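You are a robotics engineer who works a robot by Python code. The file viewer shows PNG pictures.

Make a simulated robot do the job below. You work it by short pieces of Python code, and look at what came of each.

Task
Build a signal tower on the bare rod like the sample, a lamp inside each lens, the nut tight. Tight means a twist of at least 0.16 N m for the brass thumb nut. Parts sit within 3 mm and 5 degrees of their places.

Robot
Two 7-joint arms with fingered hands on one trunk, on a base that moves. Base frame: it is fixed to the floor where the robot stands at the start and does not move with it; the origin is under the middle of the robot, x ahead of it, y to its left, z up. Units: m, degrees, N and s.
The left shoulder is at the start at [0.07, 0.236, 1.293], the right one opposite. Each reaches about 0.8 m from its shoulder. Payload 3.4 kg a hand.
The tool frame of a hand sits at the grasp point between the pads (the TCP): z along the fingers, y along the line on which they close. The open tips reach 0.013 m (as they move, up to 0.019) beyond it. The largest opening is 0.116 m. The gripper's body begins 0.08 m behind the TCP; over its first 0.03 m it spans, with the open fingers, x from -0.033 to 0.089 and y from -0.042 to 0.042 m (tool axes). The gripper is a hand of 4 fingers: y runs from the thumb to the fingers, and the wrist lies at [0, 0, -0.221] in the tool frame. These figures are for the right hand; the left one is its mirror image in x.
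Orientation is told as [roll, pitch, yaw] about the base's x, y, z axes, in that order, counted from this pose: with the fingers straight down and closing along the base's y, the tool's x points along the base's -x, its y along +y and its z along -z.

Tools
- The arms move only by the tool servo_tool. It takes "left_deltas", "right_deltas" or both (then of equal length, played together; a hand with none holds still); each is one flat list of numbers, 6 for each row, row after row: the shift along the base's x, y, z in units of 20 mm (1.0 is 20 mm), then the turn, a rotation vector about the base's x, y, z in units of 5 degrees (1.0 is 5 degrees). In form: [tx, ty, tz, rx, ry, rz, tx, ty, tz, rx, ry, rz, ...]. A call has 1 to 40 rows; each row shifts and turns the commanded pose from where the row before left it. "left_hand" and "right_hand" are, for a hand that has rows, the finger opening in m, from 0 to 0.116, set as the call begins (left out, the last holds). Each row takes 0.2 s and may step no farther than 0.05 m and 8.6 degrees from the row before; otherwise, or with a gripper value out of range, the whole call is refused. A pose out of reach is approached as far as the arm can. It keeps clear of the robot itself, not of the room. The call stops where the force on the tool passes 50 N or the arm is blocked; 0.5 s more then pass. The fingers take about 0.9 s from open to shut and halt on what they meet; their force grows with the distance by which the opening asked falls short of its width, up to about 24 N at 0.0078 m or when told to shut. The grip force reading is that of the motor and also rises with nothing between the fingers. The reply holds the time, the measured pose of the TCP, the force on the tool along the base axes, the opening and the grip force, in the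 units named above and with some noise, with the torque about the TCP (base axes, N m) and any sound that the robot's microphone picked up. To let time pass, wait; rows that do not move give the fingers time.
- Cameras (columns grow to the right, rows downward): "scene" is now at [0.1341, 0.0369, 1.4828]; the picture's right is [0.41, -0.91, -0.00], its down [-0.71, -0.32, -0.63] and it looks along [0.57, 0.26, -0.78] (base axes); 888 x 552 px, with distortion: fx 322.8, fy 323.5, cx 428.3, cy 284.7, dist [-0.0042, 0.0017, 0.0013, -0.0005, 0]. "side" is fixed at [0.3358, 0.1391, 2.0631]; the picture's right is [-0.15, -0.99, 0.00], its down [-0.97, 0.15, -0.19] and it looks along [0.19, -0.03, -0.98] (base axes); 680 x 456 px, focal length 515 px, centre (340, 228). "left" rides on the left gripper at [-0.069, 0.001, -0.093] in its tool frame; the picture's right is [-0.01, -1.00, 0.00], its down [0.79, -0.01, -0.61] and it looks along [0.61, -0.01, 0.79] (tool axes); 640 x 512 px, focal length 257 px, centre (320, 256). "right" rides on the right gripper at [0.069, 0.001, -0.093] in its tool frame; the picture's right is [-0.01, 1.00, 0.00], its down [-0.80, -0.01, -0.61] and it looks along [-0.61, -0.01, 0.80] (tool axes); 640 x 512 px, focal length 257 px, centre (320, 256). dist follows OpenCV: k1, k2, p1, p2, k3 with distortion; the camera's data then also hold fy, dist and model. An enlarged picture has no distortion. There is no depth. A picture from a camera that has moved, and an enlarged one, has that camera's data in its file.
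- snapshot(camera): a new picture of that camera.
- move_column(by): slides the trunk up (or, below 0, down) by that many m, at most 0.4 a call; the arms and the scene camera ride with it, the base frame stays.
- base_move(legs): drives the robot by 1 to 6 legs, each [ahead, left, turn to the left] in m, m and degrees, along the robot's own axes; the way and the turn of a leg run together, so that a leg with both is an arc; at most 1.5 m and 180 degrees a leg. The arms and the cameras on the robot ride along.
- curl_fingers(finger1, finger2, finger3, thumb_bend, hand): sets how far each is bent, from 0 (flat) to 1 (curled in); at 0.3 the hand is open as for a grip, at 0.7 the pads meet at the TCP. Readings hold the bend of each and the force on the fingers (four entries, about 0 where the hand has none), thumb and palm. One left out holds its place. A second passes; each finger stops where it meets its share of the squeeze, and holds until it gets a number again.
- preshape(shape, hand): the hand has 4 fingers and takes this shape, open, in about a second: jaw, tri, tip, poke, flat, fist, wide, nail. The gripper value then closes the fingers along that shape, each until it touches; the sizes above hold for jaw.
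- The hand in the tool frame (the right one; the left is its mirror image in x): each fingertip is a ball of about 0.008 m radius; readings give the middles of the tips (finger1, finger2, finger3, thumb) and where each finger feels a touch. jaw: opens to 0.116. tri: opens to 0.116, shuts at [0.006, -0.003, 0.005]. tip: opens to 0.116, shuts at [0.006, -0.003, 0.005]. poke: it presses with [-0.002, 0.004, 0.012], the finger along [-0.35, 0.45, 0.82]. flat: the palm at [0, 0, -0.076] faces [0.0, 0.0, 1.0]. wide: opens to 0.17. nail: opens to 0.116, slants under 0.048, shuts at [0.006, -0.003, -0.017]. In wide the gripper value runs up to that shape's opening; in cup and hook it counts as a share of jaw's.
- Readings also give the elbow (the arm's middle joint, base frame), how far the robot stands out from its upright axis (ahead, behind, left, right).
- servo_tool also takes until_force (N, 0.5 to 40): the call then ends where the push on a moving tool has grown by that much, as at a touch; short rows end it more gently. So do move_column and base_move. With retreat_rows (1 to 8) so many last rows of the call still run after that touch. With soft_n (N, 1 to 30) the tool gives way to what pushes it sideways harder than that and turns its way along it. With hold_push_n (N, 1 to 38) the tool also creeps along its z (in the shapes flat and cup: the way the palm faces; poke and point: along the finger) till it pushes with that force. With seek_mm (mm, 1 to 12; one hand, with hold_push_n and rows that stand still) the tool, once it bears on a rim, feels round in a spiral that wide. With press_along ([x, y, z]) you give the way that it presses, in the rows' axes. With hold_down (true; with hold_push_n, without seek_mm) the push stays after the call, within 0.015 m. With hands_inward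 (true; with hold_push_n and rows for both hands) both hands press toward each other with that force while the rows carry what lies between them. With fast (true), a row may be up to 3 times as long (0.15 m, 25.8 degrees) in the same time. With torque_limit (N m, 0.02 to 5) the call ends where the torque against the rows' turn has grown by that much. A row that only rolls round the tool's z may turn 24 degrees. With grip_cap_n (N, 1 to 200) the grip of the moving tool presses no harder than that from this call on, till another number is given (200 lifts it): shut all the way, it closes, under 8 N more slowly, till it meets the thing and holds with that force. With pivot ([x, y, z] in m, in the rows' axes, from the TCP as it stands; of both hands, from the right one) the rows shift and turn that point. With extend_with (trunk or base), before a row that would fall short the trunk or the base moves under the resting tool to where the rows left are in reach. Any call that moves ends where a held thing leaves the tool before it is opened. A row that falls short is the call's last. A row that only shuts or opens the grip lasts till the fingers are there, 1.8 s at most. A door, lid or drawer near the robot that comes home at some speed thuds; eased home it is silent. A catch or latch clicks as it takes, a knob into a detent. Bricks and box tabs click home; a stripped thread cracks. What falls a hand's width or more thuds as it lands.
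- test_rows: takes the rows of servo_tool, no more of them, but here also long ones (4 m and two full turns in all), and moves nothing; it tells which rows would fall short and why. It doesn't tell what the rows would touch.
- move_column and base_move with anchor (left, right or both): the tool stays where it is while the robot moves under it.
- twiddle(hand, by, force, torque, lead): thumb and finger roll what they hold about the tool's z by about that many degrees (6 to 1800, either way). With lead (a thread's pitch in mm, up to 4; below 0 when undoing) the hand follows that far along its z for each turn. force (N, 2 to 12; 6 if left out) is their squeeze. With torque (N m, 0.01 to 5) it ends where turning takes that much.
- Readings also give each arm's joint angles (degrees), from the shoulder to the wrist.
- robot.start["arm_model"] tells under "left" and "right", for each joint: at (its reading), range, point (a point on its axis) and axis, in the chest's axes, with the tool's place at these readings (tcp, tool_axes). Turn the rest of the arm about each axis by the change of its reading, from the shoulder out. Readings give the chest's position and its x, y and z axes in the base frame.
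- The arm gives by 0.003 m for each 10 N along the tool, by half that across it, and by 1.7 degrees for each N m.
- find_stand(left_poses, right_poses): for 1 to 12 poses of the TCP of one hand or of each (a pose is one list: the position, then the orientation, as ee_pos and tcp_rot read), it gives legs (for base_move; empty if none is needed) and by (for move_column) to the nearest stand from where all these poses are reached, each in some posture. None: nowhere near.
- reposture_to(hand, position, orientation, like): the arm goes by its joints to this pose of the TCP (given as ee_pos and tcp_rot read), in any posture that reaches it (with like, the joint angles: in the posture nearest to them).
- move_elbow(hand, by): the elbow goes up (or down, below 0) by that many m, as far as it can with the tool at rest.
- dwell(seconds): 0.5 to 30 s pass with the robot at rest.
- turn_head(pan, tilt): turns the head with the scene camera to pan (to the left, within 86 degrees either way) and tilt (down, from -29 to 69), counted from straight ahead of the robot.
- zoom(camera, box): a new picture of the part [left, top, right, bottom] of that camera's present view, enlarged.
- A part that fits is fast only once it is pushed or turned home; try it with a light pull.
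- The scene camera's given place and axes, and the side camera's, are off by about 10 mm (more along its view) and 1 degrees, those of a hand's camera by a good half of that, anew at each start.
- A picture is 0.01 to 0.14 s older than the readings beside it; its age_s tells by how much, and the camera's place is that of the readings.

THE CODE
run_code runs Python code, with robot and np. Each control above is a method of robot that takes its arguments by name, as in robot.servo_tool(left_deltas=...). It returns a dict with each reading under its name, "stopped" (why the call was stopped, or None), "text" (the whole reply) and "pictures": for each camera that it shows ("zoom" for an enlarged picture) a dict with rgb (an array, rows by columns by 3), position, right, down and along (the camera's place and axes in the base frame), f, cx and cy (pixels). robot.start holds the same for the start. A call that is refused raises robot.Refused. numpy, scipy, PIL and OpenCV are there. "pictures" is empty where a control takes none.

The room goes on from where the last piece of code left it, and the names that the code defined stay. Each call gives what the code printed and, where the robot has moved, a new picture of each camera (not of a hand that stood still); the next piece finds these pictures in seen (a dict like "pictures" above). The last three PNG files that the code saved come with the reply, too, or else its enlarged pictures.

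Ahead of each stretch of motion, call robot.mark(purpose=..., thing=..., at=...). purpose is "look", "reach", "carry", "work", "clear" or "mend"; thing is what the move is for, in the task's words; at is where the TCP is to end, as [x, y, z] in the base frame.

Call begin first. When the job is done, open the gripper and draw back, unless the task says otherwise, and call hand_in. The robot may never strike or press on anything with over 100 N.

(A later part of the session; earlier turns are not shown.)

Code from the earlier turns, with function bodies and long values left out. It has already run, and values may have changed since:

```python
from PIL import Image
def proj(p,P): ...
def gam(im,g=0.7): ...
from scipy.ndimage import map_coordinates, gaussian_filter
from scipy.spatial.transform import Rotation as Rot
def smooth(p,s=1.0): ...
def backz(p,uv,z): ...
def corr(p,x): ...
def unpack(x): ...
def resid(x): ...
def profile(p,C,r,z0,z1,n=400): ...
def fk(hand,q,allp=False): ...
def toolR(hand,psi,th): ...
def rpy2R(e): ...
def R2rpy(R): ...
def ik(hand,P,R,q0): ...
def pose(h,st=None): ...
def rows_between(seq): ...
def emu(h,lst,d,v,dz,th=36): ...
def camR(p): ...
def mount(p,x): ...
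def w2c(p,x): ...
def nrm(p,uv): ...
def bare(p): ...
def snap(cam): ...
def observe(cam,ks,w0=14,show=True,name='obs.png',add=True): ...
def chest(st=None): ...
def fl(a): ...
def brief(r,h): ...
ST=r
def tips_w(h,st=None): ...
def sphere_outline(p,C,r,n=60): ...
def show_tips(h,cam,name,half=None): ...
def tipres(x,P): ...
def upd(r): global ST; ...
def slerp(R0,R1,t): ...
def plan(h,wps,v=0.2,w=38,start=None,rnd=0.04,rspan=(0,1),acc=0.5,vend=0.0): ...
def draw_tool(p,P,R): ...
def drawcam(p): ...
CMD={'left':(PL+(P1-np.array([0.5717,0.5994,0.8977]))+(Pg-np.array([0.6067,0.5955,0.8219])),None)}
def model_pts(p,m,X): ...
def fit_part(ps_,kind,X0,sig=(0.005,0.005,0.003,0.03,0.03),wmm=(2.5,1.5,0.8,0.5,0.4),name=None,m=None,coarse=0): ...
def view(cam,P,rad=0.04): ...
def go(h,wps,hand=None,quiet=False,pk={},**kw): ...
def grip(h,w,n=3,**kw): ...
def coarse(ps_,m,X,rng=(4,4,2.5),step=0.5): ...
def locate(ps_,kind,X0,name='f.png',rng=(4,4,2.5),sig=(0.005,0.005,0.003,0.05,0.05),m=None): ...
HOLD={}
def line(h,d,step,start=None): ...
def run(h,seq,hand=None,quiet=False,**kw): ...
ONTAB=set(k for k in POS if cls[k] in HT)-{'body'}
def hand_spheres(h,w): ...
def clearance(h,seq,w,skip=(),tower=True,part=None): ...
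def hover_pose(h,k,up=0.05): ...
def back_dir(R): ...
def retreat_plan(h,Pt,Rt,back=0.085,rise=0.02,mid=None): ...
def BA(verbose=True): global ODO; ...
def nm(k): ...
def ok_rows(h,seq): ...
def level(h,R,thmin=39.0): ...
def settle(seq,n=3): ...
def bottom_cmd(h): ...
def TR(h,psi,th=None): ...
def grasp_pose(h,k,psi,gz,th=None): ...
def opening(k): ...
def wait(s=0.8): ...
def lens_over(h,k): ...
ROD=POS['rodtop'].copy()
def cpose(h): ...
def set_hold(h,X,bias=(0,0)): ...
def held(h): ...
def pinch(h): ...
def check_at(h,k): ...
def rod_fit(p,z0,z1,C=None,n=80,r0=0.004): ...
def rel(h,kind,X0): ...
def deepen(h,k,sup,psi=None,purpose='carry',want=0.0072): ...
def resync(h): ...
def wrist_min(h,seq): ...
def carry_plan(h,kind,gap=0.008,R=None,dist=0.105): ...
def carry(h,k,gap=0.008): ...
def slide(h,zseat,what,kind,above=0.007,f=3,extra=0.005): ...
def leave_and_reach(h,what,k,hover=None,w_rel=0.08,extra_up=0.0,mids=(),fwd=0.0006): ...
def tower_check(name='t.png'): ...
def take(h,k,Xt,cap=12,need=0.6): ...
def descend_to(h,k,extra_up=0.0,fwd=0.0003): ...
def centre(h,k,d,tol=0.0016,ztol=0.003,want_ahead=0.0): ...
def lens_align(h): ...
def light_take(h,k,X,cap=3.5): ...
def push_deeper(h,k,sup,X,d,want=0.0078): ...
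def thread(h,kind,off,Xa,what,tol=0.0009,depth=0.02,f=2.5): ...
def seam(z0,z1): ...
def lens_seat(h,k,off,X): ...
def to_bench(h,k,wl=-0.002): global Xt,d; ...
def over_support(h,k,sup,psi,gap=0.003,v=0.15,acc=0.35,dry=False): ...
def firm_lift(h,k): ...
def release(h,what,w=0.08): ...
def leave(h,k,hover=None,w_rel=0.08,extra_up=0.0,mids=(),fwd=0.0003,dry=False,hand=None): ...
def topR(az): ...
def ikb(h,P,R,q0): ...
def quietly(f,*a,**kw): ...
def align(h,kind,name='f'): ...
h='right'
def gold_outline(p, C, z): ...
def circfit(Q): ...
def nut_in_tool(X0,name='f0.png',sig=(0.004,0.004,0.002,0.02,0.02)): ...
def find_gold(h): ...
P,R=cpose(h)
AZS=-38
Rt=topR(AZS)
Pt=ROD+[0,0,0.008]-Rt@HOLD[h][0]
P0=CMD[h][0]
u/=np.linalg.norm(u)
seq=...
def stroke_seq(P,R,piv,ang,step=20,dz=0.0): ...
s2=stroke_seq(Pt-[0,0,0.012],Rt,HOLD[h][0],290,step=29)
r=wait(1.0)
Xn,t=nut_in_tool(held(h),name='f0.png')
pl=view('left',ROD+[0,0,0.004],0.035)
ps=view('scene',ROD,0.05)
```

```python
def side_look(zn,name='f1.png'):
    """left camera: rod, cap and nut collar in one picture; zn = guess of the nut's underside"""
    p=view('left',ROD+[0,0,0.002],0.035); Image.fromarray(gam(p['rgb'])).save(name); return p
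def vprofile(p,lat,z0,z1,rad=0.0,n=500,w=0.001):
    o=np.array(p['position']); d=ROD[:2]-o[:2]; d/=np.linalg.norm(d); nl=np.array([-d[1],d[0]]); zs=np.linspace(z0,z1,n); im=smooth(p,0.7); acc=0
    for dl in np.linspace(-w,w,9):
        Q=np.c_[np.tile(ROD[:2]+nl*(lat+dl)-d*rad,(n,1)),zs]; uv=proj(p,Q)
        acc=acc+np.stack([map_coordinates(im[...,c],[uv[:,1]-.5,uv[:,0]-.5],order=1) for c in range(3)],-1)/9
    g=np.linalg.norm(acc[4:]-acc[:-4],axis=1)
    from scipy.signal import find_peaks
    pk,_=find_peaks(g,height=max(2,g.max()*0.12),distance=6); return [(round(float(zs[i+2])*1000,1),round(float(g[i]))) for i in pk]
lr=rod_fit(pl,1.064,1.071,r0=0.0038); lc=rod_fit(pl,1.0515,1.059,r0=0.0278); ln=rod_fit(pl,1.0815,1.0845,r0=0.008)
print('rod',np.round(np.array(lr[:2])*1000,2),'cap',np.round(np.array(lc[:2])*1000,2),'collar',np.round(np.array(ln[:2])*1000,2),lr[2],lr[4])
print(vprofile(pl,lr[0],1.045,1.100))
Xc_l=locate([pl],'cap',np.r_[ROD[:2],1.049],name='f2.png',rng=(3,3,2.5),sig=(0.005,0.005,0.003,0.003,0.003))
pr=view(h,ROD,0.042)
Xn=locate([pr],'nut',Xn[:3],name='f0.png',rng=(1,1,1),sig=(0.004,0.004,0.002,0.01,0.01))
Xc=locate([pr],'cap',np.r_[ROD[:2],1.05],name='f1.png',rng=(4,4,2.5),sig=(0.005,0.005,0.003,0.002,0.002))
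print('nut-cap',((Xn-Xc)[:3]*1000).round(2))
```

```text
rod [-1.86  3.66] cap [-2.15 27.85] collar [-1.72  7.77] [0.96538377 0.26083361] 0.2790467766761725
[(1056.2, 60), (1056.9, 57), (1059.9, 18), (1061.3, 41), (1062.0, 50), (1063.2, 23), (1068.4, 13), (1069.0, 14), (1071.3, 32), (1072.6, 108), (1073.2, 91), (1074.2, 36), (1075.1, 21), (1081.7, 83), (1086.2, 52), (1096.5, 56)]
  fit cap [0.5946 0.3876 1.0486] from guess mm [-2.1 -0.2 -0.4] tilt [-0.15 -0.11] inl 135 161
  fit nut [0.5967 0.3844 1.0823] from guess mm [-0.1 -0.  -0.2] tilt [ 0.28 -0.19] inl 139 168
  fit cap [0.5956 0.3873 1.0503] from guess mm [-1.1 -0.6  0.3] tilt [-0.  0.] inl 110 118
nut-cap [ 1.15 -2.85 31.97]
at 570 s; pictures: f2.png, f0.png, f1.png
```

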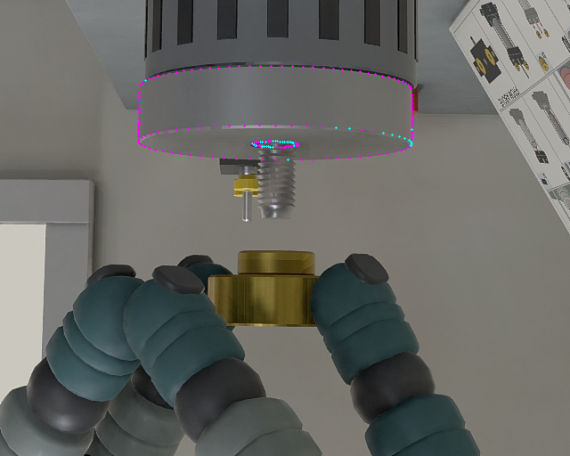

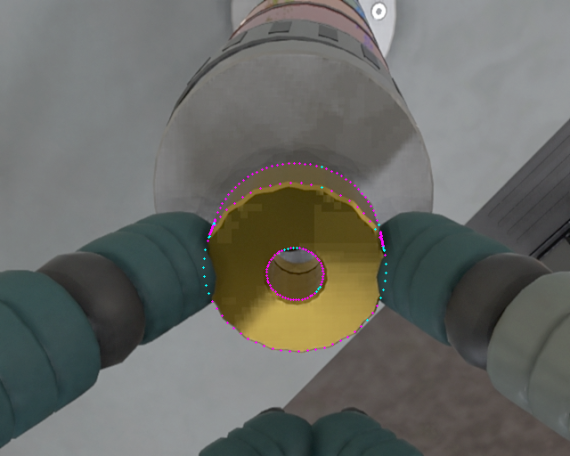

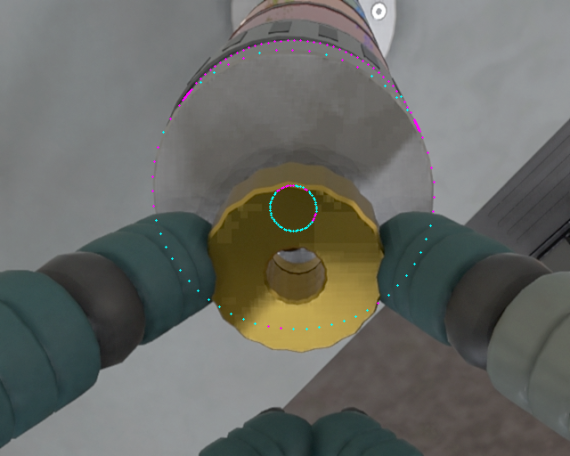

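```python
RC=np.array([0.00039,-0.00034])   # rod minus cap centre
def nut_align():
    global Xn,pl
    pl=side_look(0,'f2.png'); Xh=held(h)
    lr=rod_fit(pl,1.064,1.071,r0=0.0038)
    Xl=quietly(locate,[pl],'cap',np.array([0.5946,0.3876,1.0486]),name=None,rng=(2,2,1.5),sig=(0.005,0.005,0.003,0.003,0.003))
    pk=vprofile(pl,lr[0]+0.0058,Xh[2]-0.004,Xh[2]+0.0025); zb=max(pk,key=lambda a:a[1])[0]/1000
    ln=rod_fit(pl,zb+0.0007,zb+0.0035,r0=0.0078)
    pr=view(h,ROD,0.042)
    Xn=quietly(locate,[pr],'nut',Xh[:3],name='f0.png',rng=(1.6,1.6,1),sig=(0.004,0.004,0.002,0.01,0.01))
    dz=zb-Xl[2]
    Xc=quietly(locate,[pr],'cap',np.r_[ROD[:2],Xn[2]-dz],name='f1.png',rng=(4,4,0.5),sig=(0.005,0.005,0.0004,0.002,0.002))
    o=np.array(pr['position']); Xc3=o+(Xc[:3]+[0,0,.0116]-o)*((Xn[2]-dz+.0116-o[2])/(Xc[2]+.0116-o[2]))
    o_r=(Xn[:2]-Xc3[:2])-RC; n=lr[2]; o_l=ln[0]-lr[0]; off=o_r+n*(o_l-o_r@n)*0.8
    print('  right',(o_r*1000).round(2),'along n %.2f left %.2f'%(o_r@n*1000,o_l*1000),'->',(off*1000).round(2),'nut over cap top %.2f'%((dz-0.012)*1000),'tilt',np.degrees(Xn[3:]).round(2),pk)
    P,R=cpose(h); HOLD[h]=(R.T@(Xn[:3]-P),HOLD[h][1]); print('  in tool',(HOLD[h][0]*1000).round(2))
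    return off,dz-0.012
P,R=cpose(h); HOLD[h]=(R.T@(Xn[:3]-P),HOLD[h][1])
off,hn=nut_align()
e=np.r_[-off,-0.004]; robot.mark(purpose='carry',thing='brass thumb nut',at=fl(CMD[h][0]+e))
r=run(h,line(h,e,0.002)); wait(0.6); off,hn=nut_align()
```

```text
right [ 0.93 -2.66] along n 0.20 left 0.11 -> [ 0.86 -2.68] nut over cap top 21.29 tilt [ 0.32 -0.23] [(1081.9, 16), (1082.3, 3)]
  in tool [19.2  -1.95 16.24]
t 571.5 stop: None | P [0.5791, 0.3979, 1.0937] rpy [-0.2, -0.2, 141.7] F [-0.9, -0.2, -0.9] T [0.0, -0.02, -0.02] w 0.0216 gf 12.6 q [109.9, 6.1, -99.9, 83.6, 110.5, -84.7, -144.4]
   err mm [-0.2 -2.7 -0. ] deg [ 0.28  0.03 -0.3 ]
  right [-0.53  0.41] along n -0.40 left -0.29 -> [-0.44  0.43] nut over cap top 15.98 tilt [ 0.23 -0.18] [(1076.6, 13), (1076.7, 13), (1077.1, 4)]
  in tool [19.23 -1.89 16.14]
at 572 s; pictures: scene, right, side, f2.png, f0.png, f1.png
```

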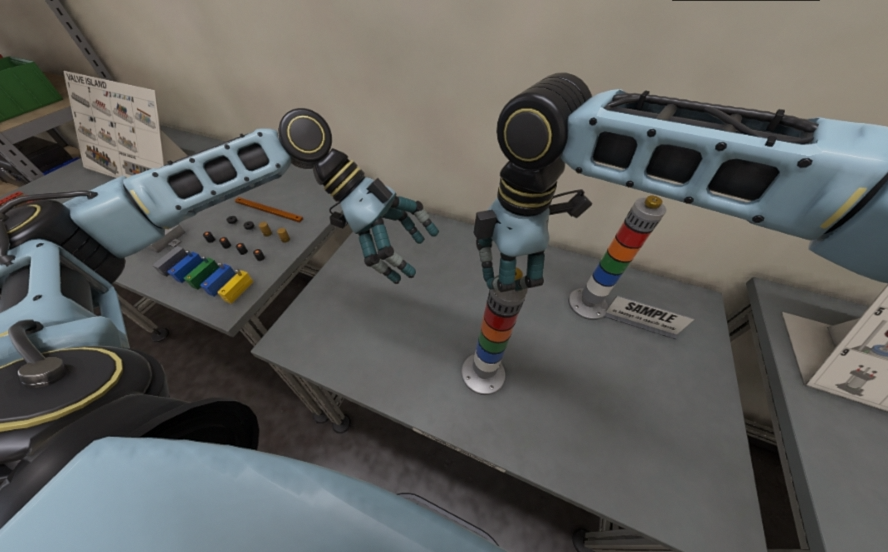

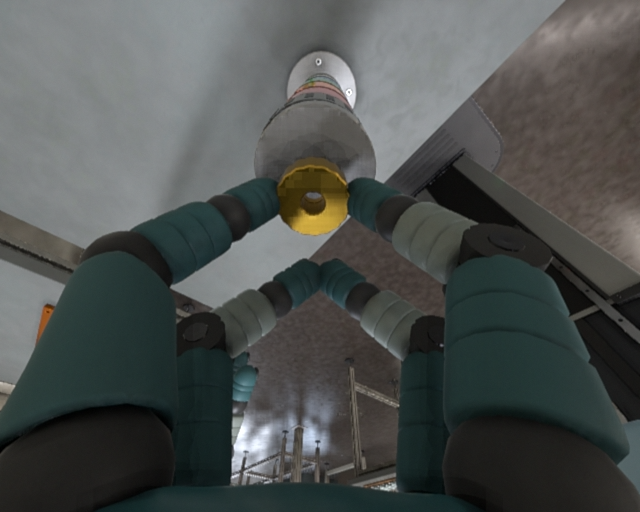

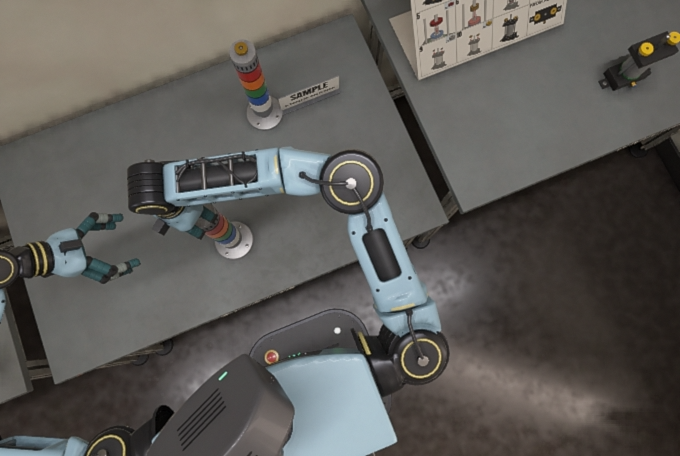

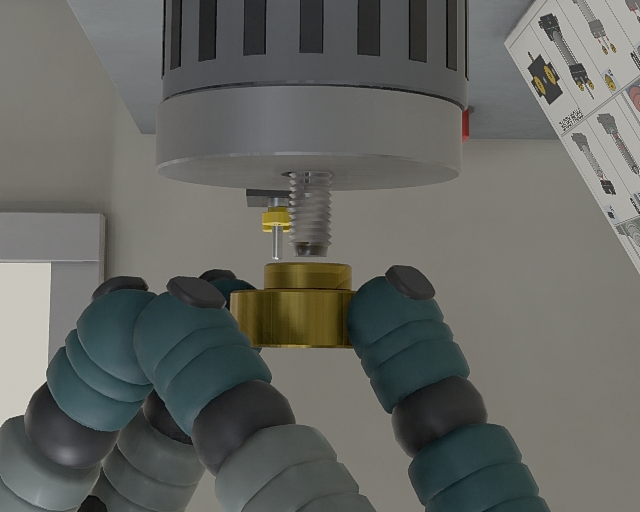

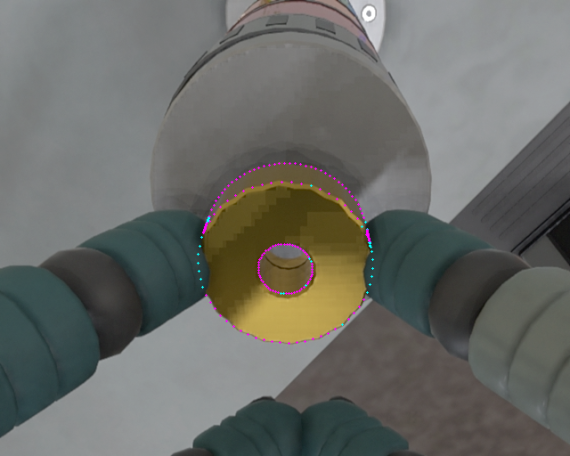

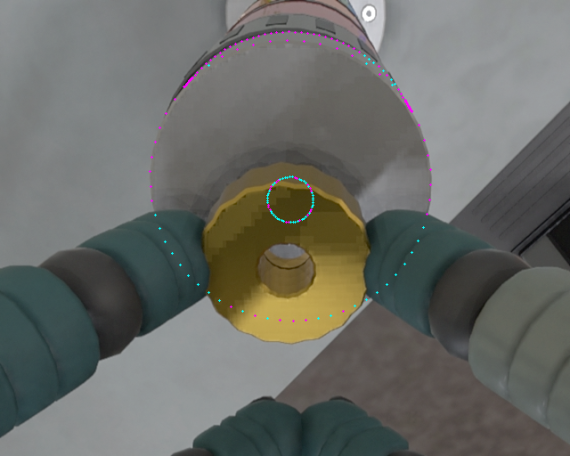

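```python
seq=line(h,np.r_[-off*0.8,-0.001],0.0015); seq+=line(h,[0,0,-0.008],0.001,seq[-1])[1:]
robot.mark(purpose='carry',thing='brass thumb nut',at=fl(CMD[h][0]+[0,0,-0.004]))
r=run(h,seq,until_force=3); print(r['text'][-600:]); r=wait(0.5); print(r[h+'_mean force'],r[h+'_wrist_torque'],r[h+'_finger forces'])
pl=side_look(0,'f2.png'); Xn,t=nut_in_tool(held(h),name='f0.png')
print(vprofile(pl,-0.0018+0.0058,1.058,1.092)); print(CMD[h][0])
```

```text
t 574.2 stop: None | P [0.5812, 0.3975, 1.0852] rpy [-0.2, -0.3, 141.7] F [-0.2, 1.6, -0.9] T [0.0, -0.03, -0.02] w 0.0217 gf 11.8 q [109.0, 6.5, -100.3, 84.2, 109.6, -83.9, -144.2]
   err mm [ 1.5 -2.7  0.5] deg [ 0.34  0.11 -0.3 ]
 0.0011], [-0.0181, -0.0048, -0.0006], [0.0175, -0.0196, 0.0043]]
right_touch: [[0.0192, 0.0111, 0.0047], -, -, [0.0187, -0.0154, 0.0039]]
right_joint angles: [109.0, 6.5, -100.3, 84.2, 109.6, -83.9, -144.2]
right_elbow: [0.5381, 0.0915, 1.3273]
right joints allow a turn about the tool's z of: [340.0, -30.0]
trunk travel left (down, up): [-0.749, 0.191]
robot x, y, heading: [0.1601, 0.2535, 12.6]
stands out: [0.517, 0.263, 0.561, 0.299]
chest position: [0.1662, 0.2554, 1.243]
chest axes: [[0.9761, 0.2172, -0.0028], [-0.2172, 0.9761, -0.0016], [0.0024, 0.0022, 1.0]]
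head pan, tilt: [24.1, 50.9]
[0.38, 1.08, 0.08] [0.03, 0.02, 0.03] [11.2, 0.0, 0.1, 0.0, 12.4, 0.0]
  fit nut [0.5972 0.3864 1.0683] from guess mm [-0.1  0.4  0.1] tilt [1.52 0.65] inl 146 180
  in tool [18.9  -2.16 16.  ] [[0.019, 0.0172, 0.0037], [-0.0189, 0.0063, 0.0011], [-0.0181, -0.0048, -0.0006], [0.0184, -0.0208, 0.0033]] [11.2, 0.0, 0.1, 0.0, 12.4, 0.0]
[(1063.3, 29), (1067.6, 61), (1068.2, 19), (1069.4, 9), (1072.1, 20), (1072.5, 19), (1082.3, 15), (1082.7, 62)]
[0.57967743 0.40023385 1.08470228]
at 575 s; pictures: scene, right, side, f2.png, f0.png
```

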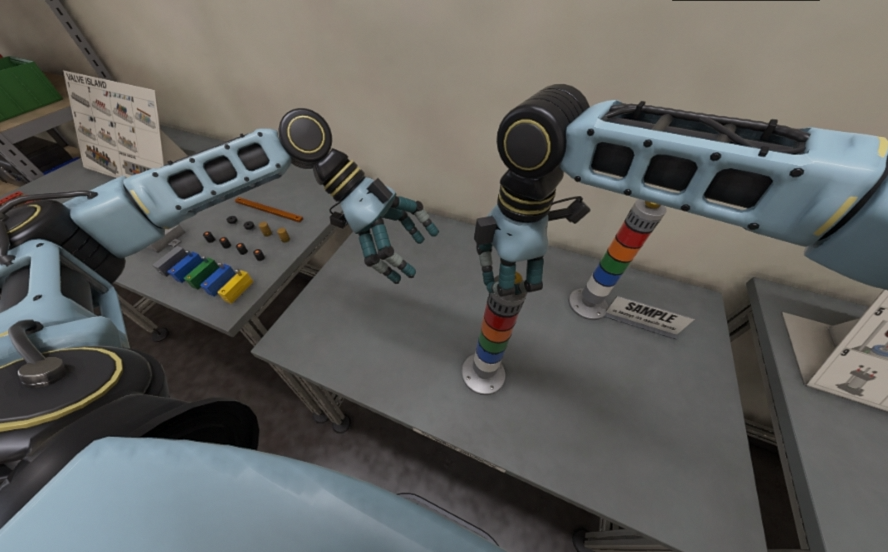

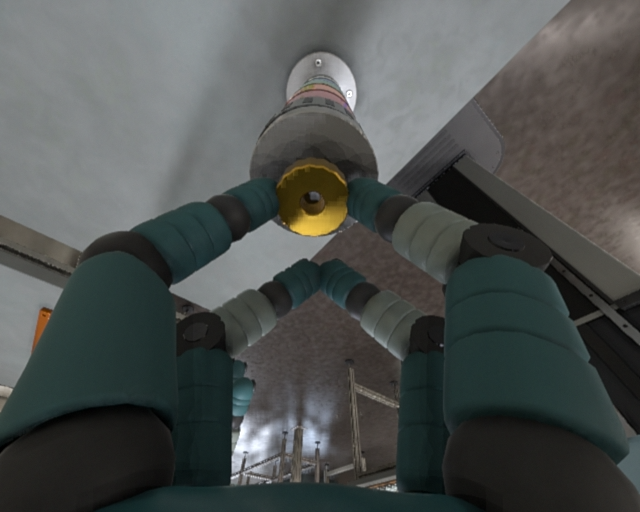

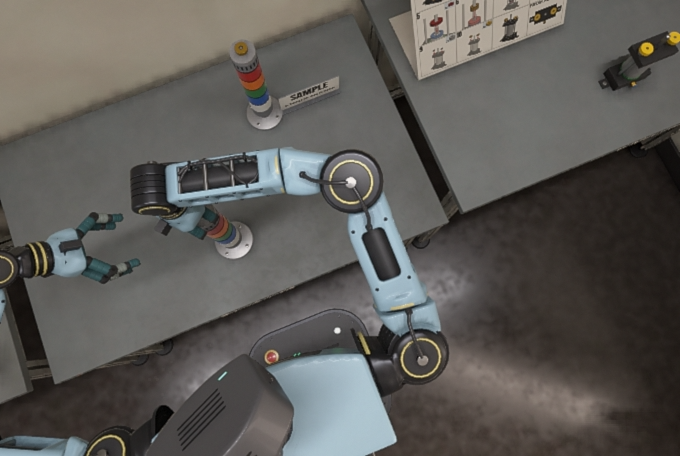

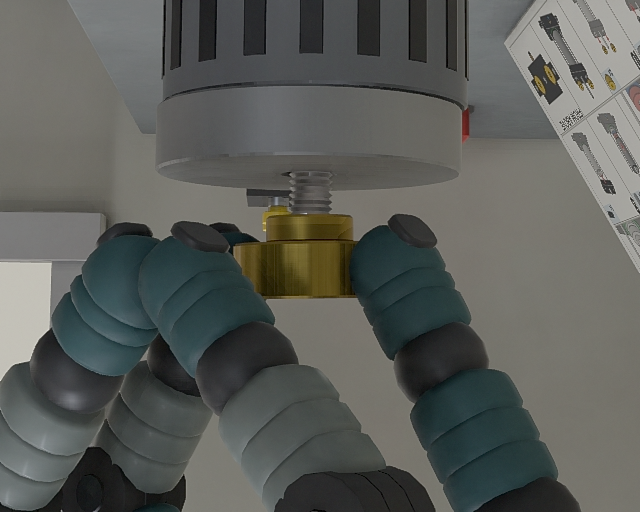

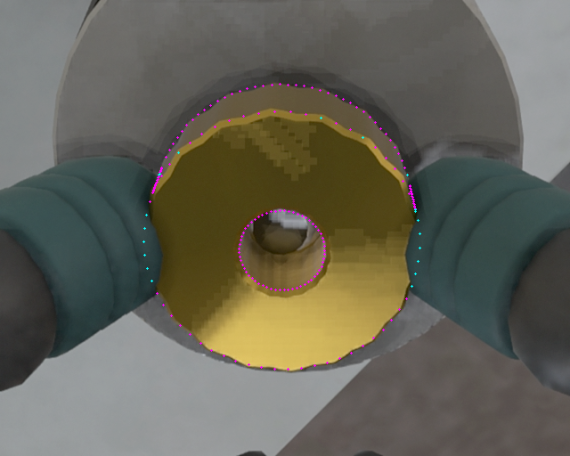

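```python
seq=line(h,[0.0001,0.0004,-0.001],0.0015); seq+=line(h,[0,0,-0.0045],0.00075,seq[-1])[1:]
robot.mark(purpose='carry',thing='brass thumb nut',at=fl(CMD[h][0]+[0,0,-0.003]))
r=run(h,seq,until_force=3); r=wait(0.5); print(r[h+'_mean force'],r[h+'_wrist_torque'],r[h+'_finger forces'],r.get(h+'_touch'))
pl=side_look(0,'f2.png'); Xn,t=nut_in_tool(held(h),name='f0.png')
print(vprofile(pl,-0.0018+0.0058,1.058,1.092)); print(CMD[h][0])
```

```text
t 576.6 stop: stopped in row 7 (right hand): the force on the tool changed by as much as was asked; the commanded pose now lies on the row's line, as far along as the tool got | P [0.58, 0.398, 1.0815] rpy [-0.2, -0.2, 141.7] F [-1.7, -0.1, 0.0] T [0.02, 0.01, -0.04] w 0.0217 gf 12.3 q [108.6, 6.2, -100.4, 83.9, 109.3, -83.8, -144.2]
   err mm [ 0.2 -2.6  2.3] deg [ 0.28  0.03 -0.3 ]
[-1.77, 0.14, -0.84] [0.0, 0.04, -0.02] [12.8, 0.0, 0.0, 0.0, 11.4, 0.0] [[0.0187, 0.0115, 0.0038], None, None, [0.0185, -0.0151, 0.0035]]
  fit nut [0.5987 0.3891 1.0673] from guess mm [-0.1  0.3  0.1] tilt [ 0.43 -0.44] inl 152 179
  in tool [18.96 -2.04 16.  ] [[0.019, 0.0172, 0.0037], [-0.0189, 0.0063, 0.0011], [-0.0181, -0.0048, -0.0006], [0.0179, -0.0202, 0.0041]] [12.8, 0.0, 0.0, 0.0, 11.4, 0.0]
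[(1063.2, 34), (1065.2, 63), (1065.6, 15), (1066.7, 8), (1079.4, 11), (1079.9, 45), (1081.1, 26)]
[0.57977743 0.40063385 1.0815    ]
at 577 s; pictures: scene, side, f2.png, f0.png
```

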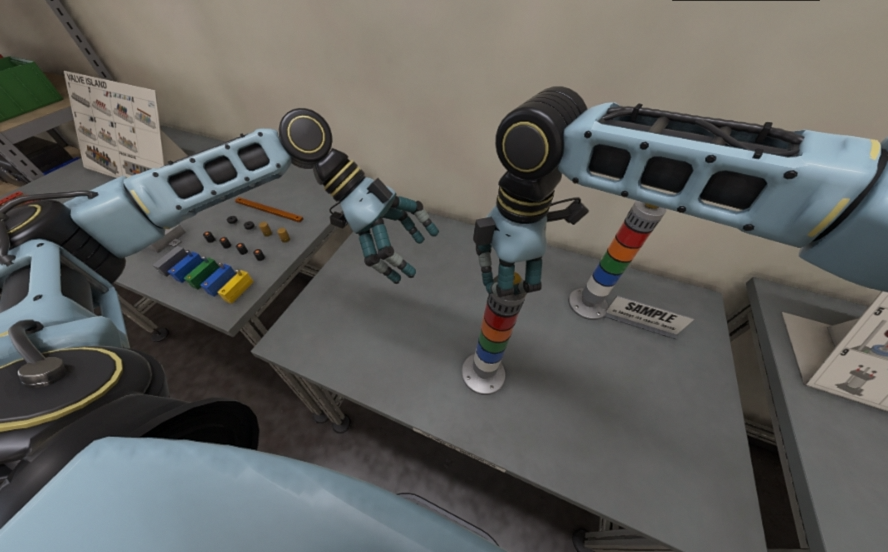

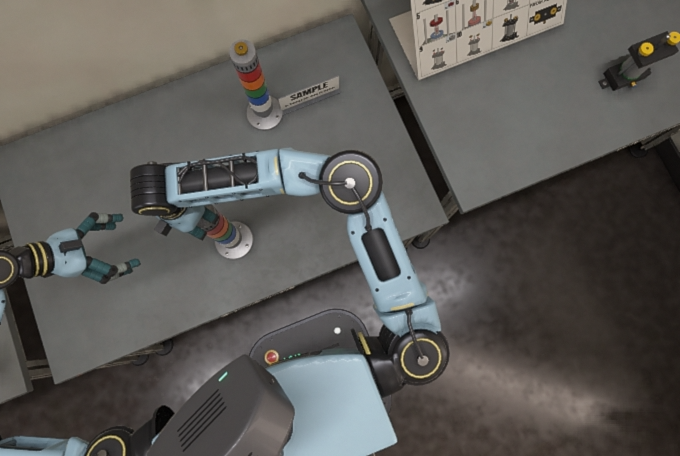

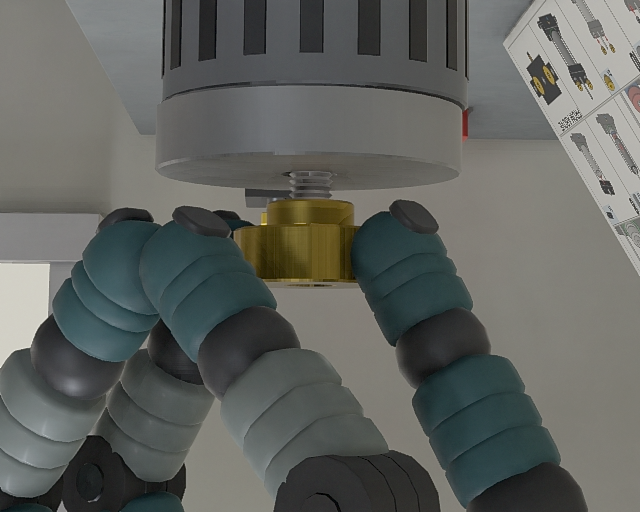

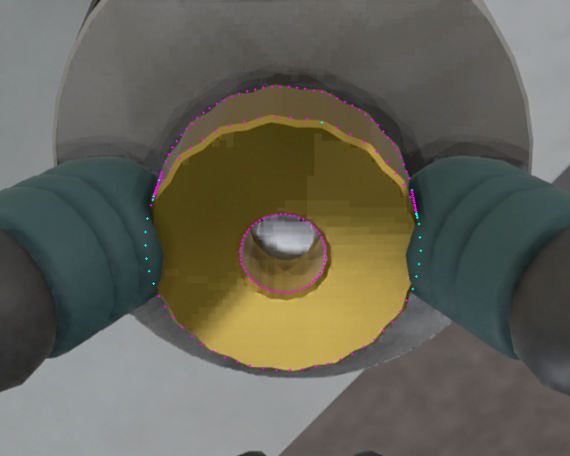

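```python
PIV=np.array([t[0],t[1],0.0])
def nutT(r):
    R=CMD[h][1]; a=R@PIV; F=np.array(r[h+'_wrist_force']); return r[h+'_wrist_torque'][2]-np.cross(a,F)[2]
def turn(angs,dzs,hand=None,**kw):
    """rows of clockwise degrees about the nut axis, each with its own sink (m)"""
    P,R=CMD[h]; C=P+R@PIV; rows=[]
    for a,dz in zip(angs,dzs): rows+=[0.0,0.0,float(dz/0.02),0.0,0.0,float(-a/5)]
    A={h+'_deltas':rows,'pivot':fl(R@PIV) if False else [float(x) for x in R@PIV]}
    if hand is not None: A[h+'_hand']=hand
    r=upd(robot.servo_tool(**A,**kw)); brief(r,h)
    tot=float(np.sum(angs)); dz=float(np.sum(dzs))
    if r['stopped']:
        Pm,Rm=pose(h); cum=np.r_[0,np.cumsum(angs)]
        j7=r[h+'_joint angles'][6]; done=-np.degrees(np.arctan2(*(Rm@R.T)[[1,0],0])); ap=j7-turn.j7
        done+=360*round((ap-done)/360); print('   turned',round(done,1),'of',tot)
        dz=float(np.interp(abs(done),np.abs(cum),np.r_[0,np.cumsum(dzs)])); tot=done
    Rn=Rot.from_rotvec([0,0,-np.radians(tot)]).as_matrix()@R; CMD[h]=(C-Rn@PIV+[0,0,dz],Rn); turn.j7=r[h+'_joint angles'][6]
    print('   err',((pose(h)[0]-CMD[h][0])*1000).round(1),'nut torque %.3f'%nutT(r),r[h+'_finger forces']); return r
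turn.j7=ST[h+'_joint angles'][6]
LEAD=0.00125/360
robot.mark(purpose='work',thing='brass thumb nut',at=fl(CMD[h][0]))
angs=[2,6]+[8.2]*10; dzs=[-a*LEAD for a in angs]; dzs[0]-=0.0005; dzs[1]-=0.0004
r=turn(angs,dzs,torque_limit=0.2)
r=wait(0.5); print(r[h+'_mean force'],r[h+'_wrist_torque'],round(nutT(r),3))
pl=side_look(0,'f2.png'); Xn,t=nut_in_tool(held(h),name='f0.png'); print(vprofile(pl,-0.0018+0.0058,1.058,1.092))
```

```text
t 580.1 stop: None | P [0.6072, 0.4043, 1.0818] rpy [-0.6, -0.3, 51.6] F [-2.3, 0.3, 2.3] T [0.02, 0.05, -0.06] w 0.0217 gf 11.5 q [113.7, 2.3, -108.9, 76.9, 116.9, -79.3, -60.9]
   err [ 1.2 -2.5  1.5] nut torque -0.020 [13.7, 0.0, 0.0, 0.1, 10.8, 0.0]
[-2.29, 1.07, 1.97] [-0.02, 0.04, -0.03] 0.042
  fit nut [0.5976 0.3879 1.0649] from guess mm [-0.3  0.1  0.9] tilt [-0.17 -0.61] inl 111 145
  in tool [19.3  -1.61 15.19] [[0.019, 0.0172, 0.0037], [-0.0189, 0.0063, 0.0011], [-0.0181, -0.0048, -0.0006], [0.0179, -0.0202, 0.0041]] [13.7, 0.0, 0.0, 0.0, 10.7, 0.1]
[(1062.3, 7), (1063.3, 37), (1064.8, 55), (1065.3, 17), (1066.3, 11), (1079.6, 23), (1080.0, 15), (1080.8, 29), (1084.4, 10)]
at 581 s; pictures: scene, right, side, f2.png, f0.png
```

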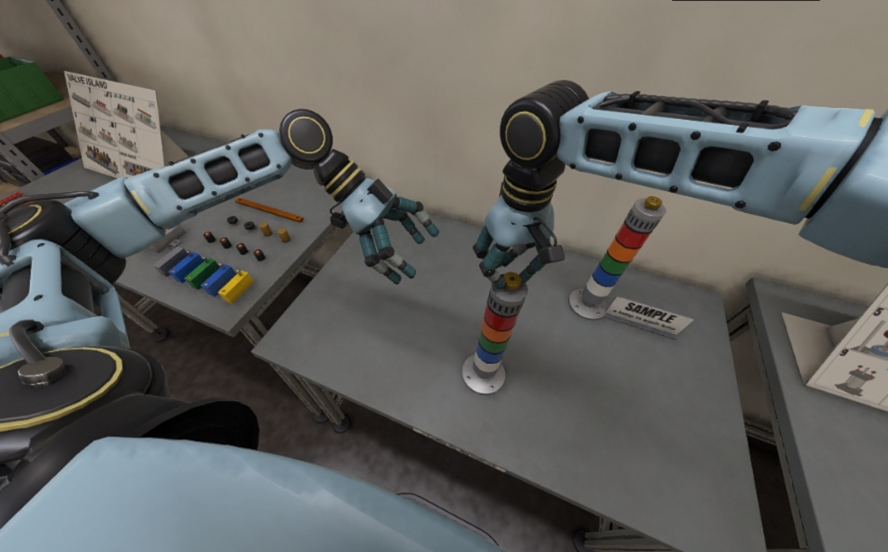

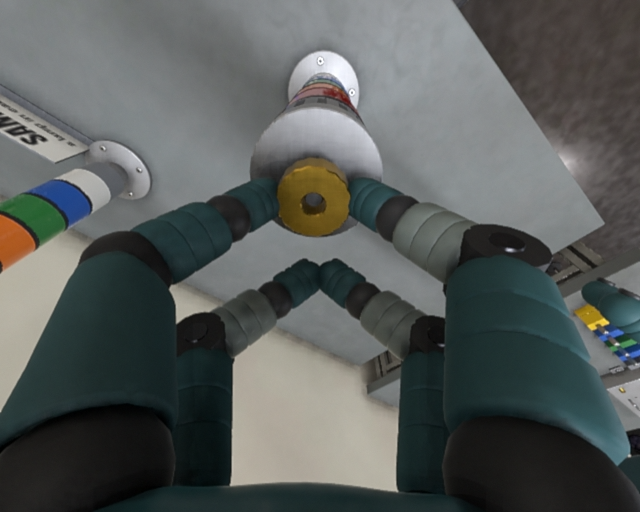

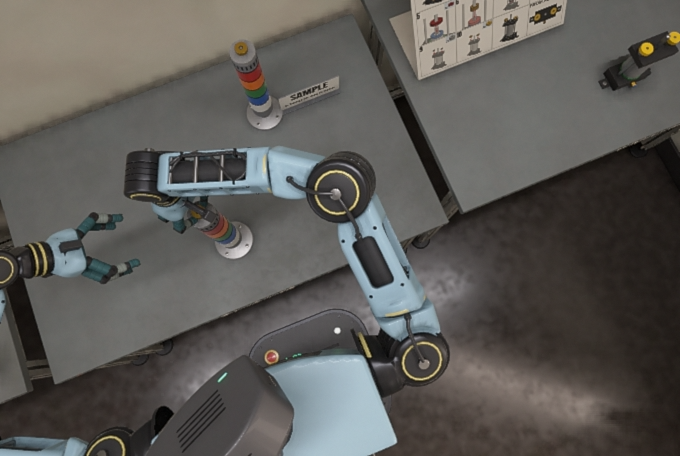

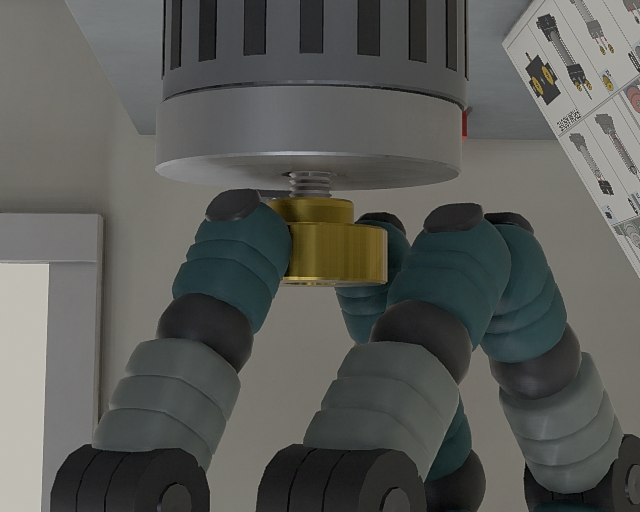

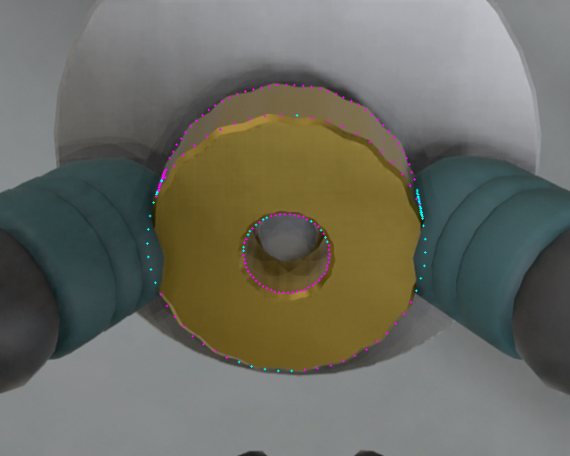

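```python
robot.mark(purpose='work',thing='brass thumb nut',at=fl(CMD[h][0]))
angs=[6,12]+[16]*11+[12,6]; dzs=[-a*LEAD*0.5 for a in angs]; print(sum(angs))
try: r=turn(angs,dzs,torque_limit=0.2)
except robot.Refused as e:
    print('refused',e); angs=[4]+[8.3]*25; dzs=[-a*LEAD*0.5 for a in angs]; r=turn(angs,dzs,torque_limit=0.2)
print(r.get("right joints allow a turn about the tool's z of"),r[h+'_elbow'])
pl=side_look(0,'f2.png'); Xn,t=nut_in_tool(held(h),name='f0.png'); print(vprofile(pl,-0.0018+0.0058,1.058,1.092))
```

```text
212
refused row 2 steps farther than a row can; nothing moved
t 586.4 stop: None | P [0.5787, 0.38, 1.0811] rpy [-0.4, -0.3, -159.7] F [-0.4, 2.3, 1.9] T [0.01, -0.04, 0.09] w 0.0211 gf 12.3 q [128.5, 2.5, -122.7, 88.8, 133.4, -67.0, 147.7]
   err [-0.2 -2.   1.2] nut torque 0.047 [11.4, 0.1, 0.0, 0.1, 13.6, 0.0]
[40.0, -330.0] [0.4966, 0.0979, 1.4044]
  fit nut [0.5962 0.3877 1.0651] from guess mm [0.  1.  0.4] tilt [0.6  0.14] inl 148 179
  in tool [19.61 -2.82 15.72] [[0.0182, 0.0159, 0.004], [-0.0189, 0.0063, 0.0011], [-0.0181, -0.0048, -0.0006], [0.0186, -0.0211, 0.0032]] [11.4, 0.1, 0.0, 0.1, 13.6, 0.0]
[(1059.5, 13), (1063.1, 56), (1063.9, 74), (1064.3, 17), (1065.4, 13), (1068.8, 13), (1079.9, 11)]
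at 586 s; pictures: scene, right, side, f2.png, f0.png
```

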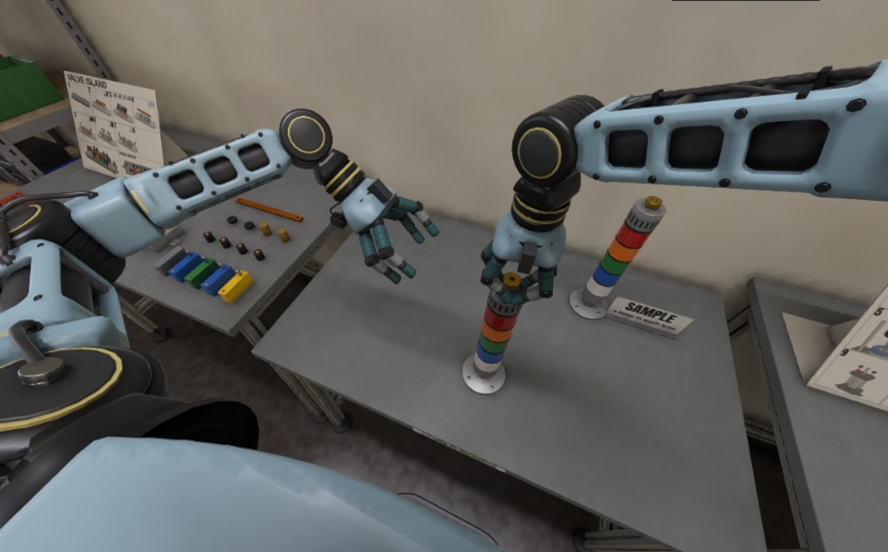

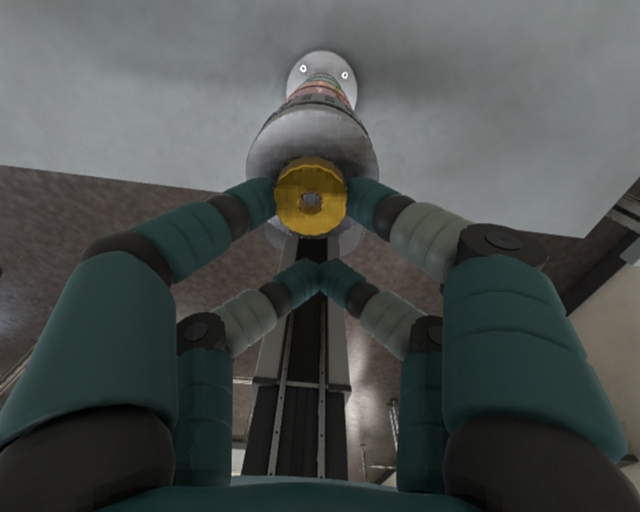

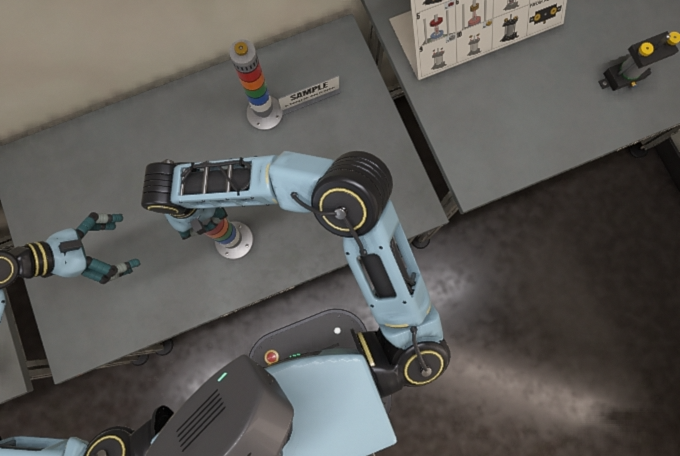

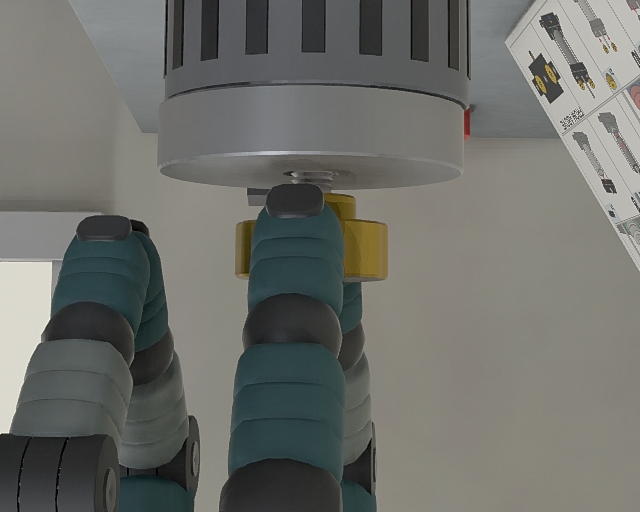

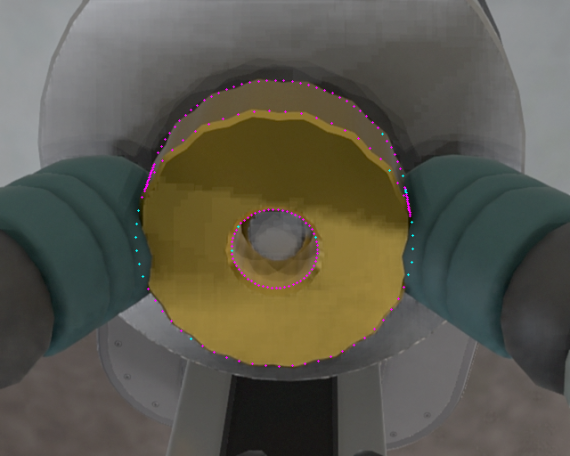

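```python
def wind_back(ang,t,want=(0.019,0.0,0.0168),step=22):
    global PIV
    P,R=CMD[h]; F=np.array(ST[h+'_wrist_force'])
    C=P+R@t+np.array([F[0]*0.00015,F[1]*0.00015,F[2]*0.0003])     # nut underside in commanded coordinates
    n=int(np.ceil((ang-36)/step)); a=np.r_[0,0,5,13,np.full(n,(ang-36)/n),13,5]; cum=np.cumsum(a); t0=R.T@(C-P); seq=[(P,R)]
    for c in cum:
        Ri=Rot.from_rotvec([0,0,np.radians(c)]).as_matrix()@R; f=min(1,c/90); seq.append((C-Ri@(t0*(1-f)+np.array(want)*f),Ri))
    robot.mark(purpose='reach',thing='brass thumb nut',at=fl(seq[-1][0]))
    r=run(h,seq,hand=0.044,fast=True); turn.j7=r[h+'_joint angles'][6]
    if r['stopped']: raise RuntimeError('stopped')
    return r
def regrip(cap=12,w=0.012):
    global PIV,Xn,t
    r=run(h,[CMD[h]]*3,hand=w,grip_cap_n=cap,quiet=True)
    for i in range(3):
        f=r[h+'_finger forces']
        if min(f[0],f[4])>0.6*min(cap,20): break
        r=wait(0.5)
    print('  t',r['time_s'],r[h+'_wrist_force'],r.get(h+'_touch'))
    P,R=cpose(h); Xn,t=nut_in_tool(P+R@t); F=np.array(r[h+'_wrist_force'])
    PIV=np.r_[t[:2],0]+CMD[h][1].T@np.array([F[0],F[1],0])*0.0002; HOLD[h]=(t.copy(),HOLD[h][1]); return r
r=wind_back(301,t); print(r[h+'_fingertips'],r[h+'_elbow'])
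P,R=cpose(h); Xn,t=nut_in_tool(P+R@np.array([0.019,0,0.0168]),name='f1.png')
pl=side_look(0,'f2.png'); print(vprofile(pl,-0.0018+0.0058,1.058,1.092))
if abs(t[0]-0.019)<0.0025 and abs(t[1])<0.003 and 0.015<t[2]<0.0182: r=regrip()
```

```text
t 591.6 stop: None | P [0.583, 0.4001, 1.0821] rpy [-0.3, 0.0, 141.3] F [-0.5, 0.4, 0.4] T [0.01, -0.01, -0.01] w 0.0443 gf 0.0 q [103.1, 6.6, -94.0, 83.4, 102.9, -88.6, -142.5]
   err mm [ 1.6 -3.6  0.5] deg [ 0.23 -0.19 -0.2 ]
[[0.0191, 0.0302, 0.0046], [-0.0185, 0.0295, 0.0044], [-0.0186, -0.0296, 0.0043], [0.0192, -0.0311, 0.0052]] [0.5445, 0.0921, 1.3025]
  fit nut [0.598  0.3874 1.0651] from guess mm [-0.5 -1.1  0. ] tilt [-0.4  -0.36] inl 153 189
  in tool [19.31  1.16 16.77] [[0.0191, 0.0302, 0.0046], [-0.0185, 0.0295, 0.0044], [-0.0186, -0.0296, 0.0043], [0.0192, -0.0311, 0.0052]] [0.0, 0.0, 0.1, 0.1, 0.1, 0.0]
[(1058.3, 5), (1059.2, 4), (1060.6, 28), (1067.0, 4), (1073.0, 7), (1073.9, 4), (1077.8, 8), (1078.6, 5), (1086.4, 6), (1087.5, 22)]
  t 592.8 [-0.6, -0.1, -0.2] [[0.0197, 0.0137, 0.0041], None, None, [0.0181, -0.0129, 0.0037]]
  fit nut [0.597  0.3871 1.0647] from guess mm [-0.1  0.7 -0.4] tilt [-1.44 -1.29] inl 110 152
  in tool [18.78  0.73 17.17] [[0.0191, 0.0201, 0.0039], [-0.019, 0.006, -0.0008], [-0.0189, -0.0056, 0.0005], [0.0196, -0.0185, 0.004]] [11.0, 0.0, 0.0, 0.0, 11.1, 0.1]
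at 593 s; pictures: scene, right, side, f1.png, f2.png, f0.png
```

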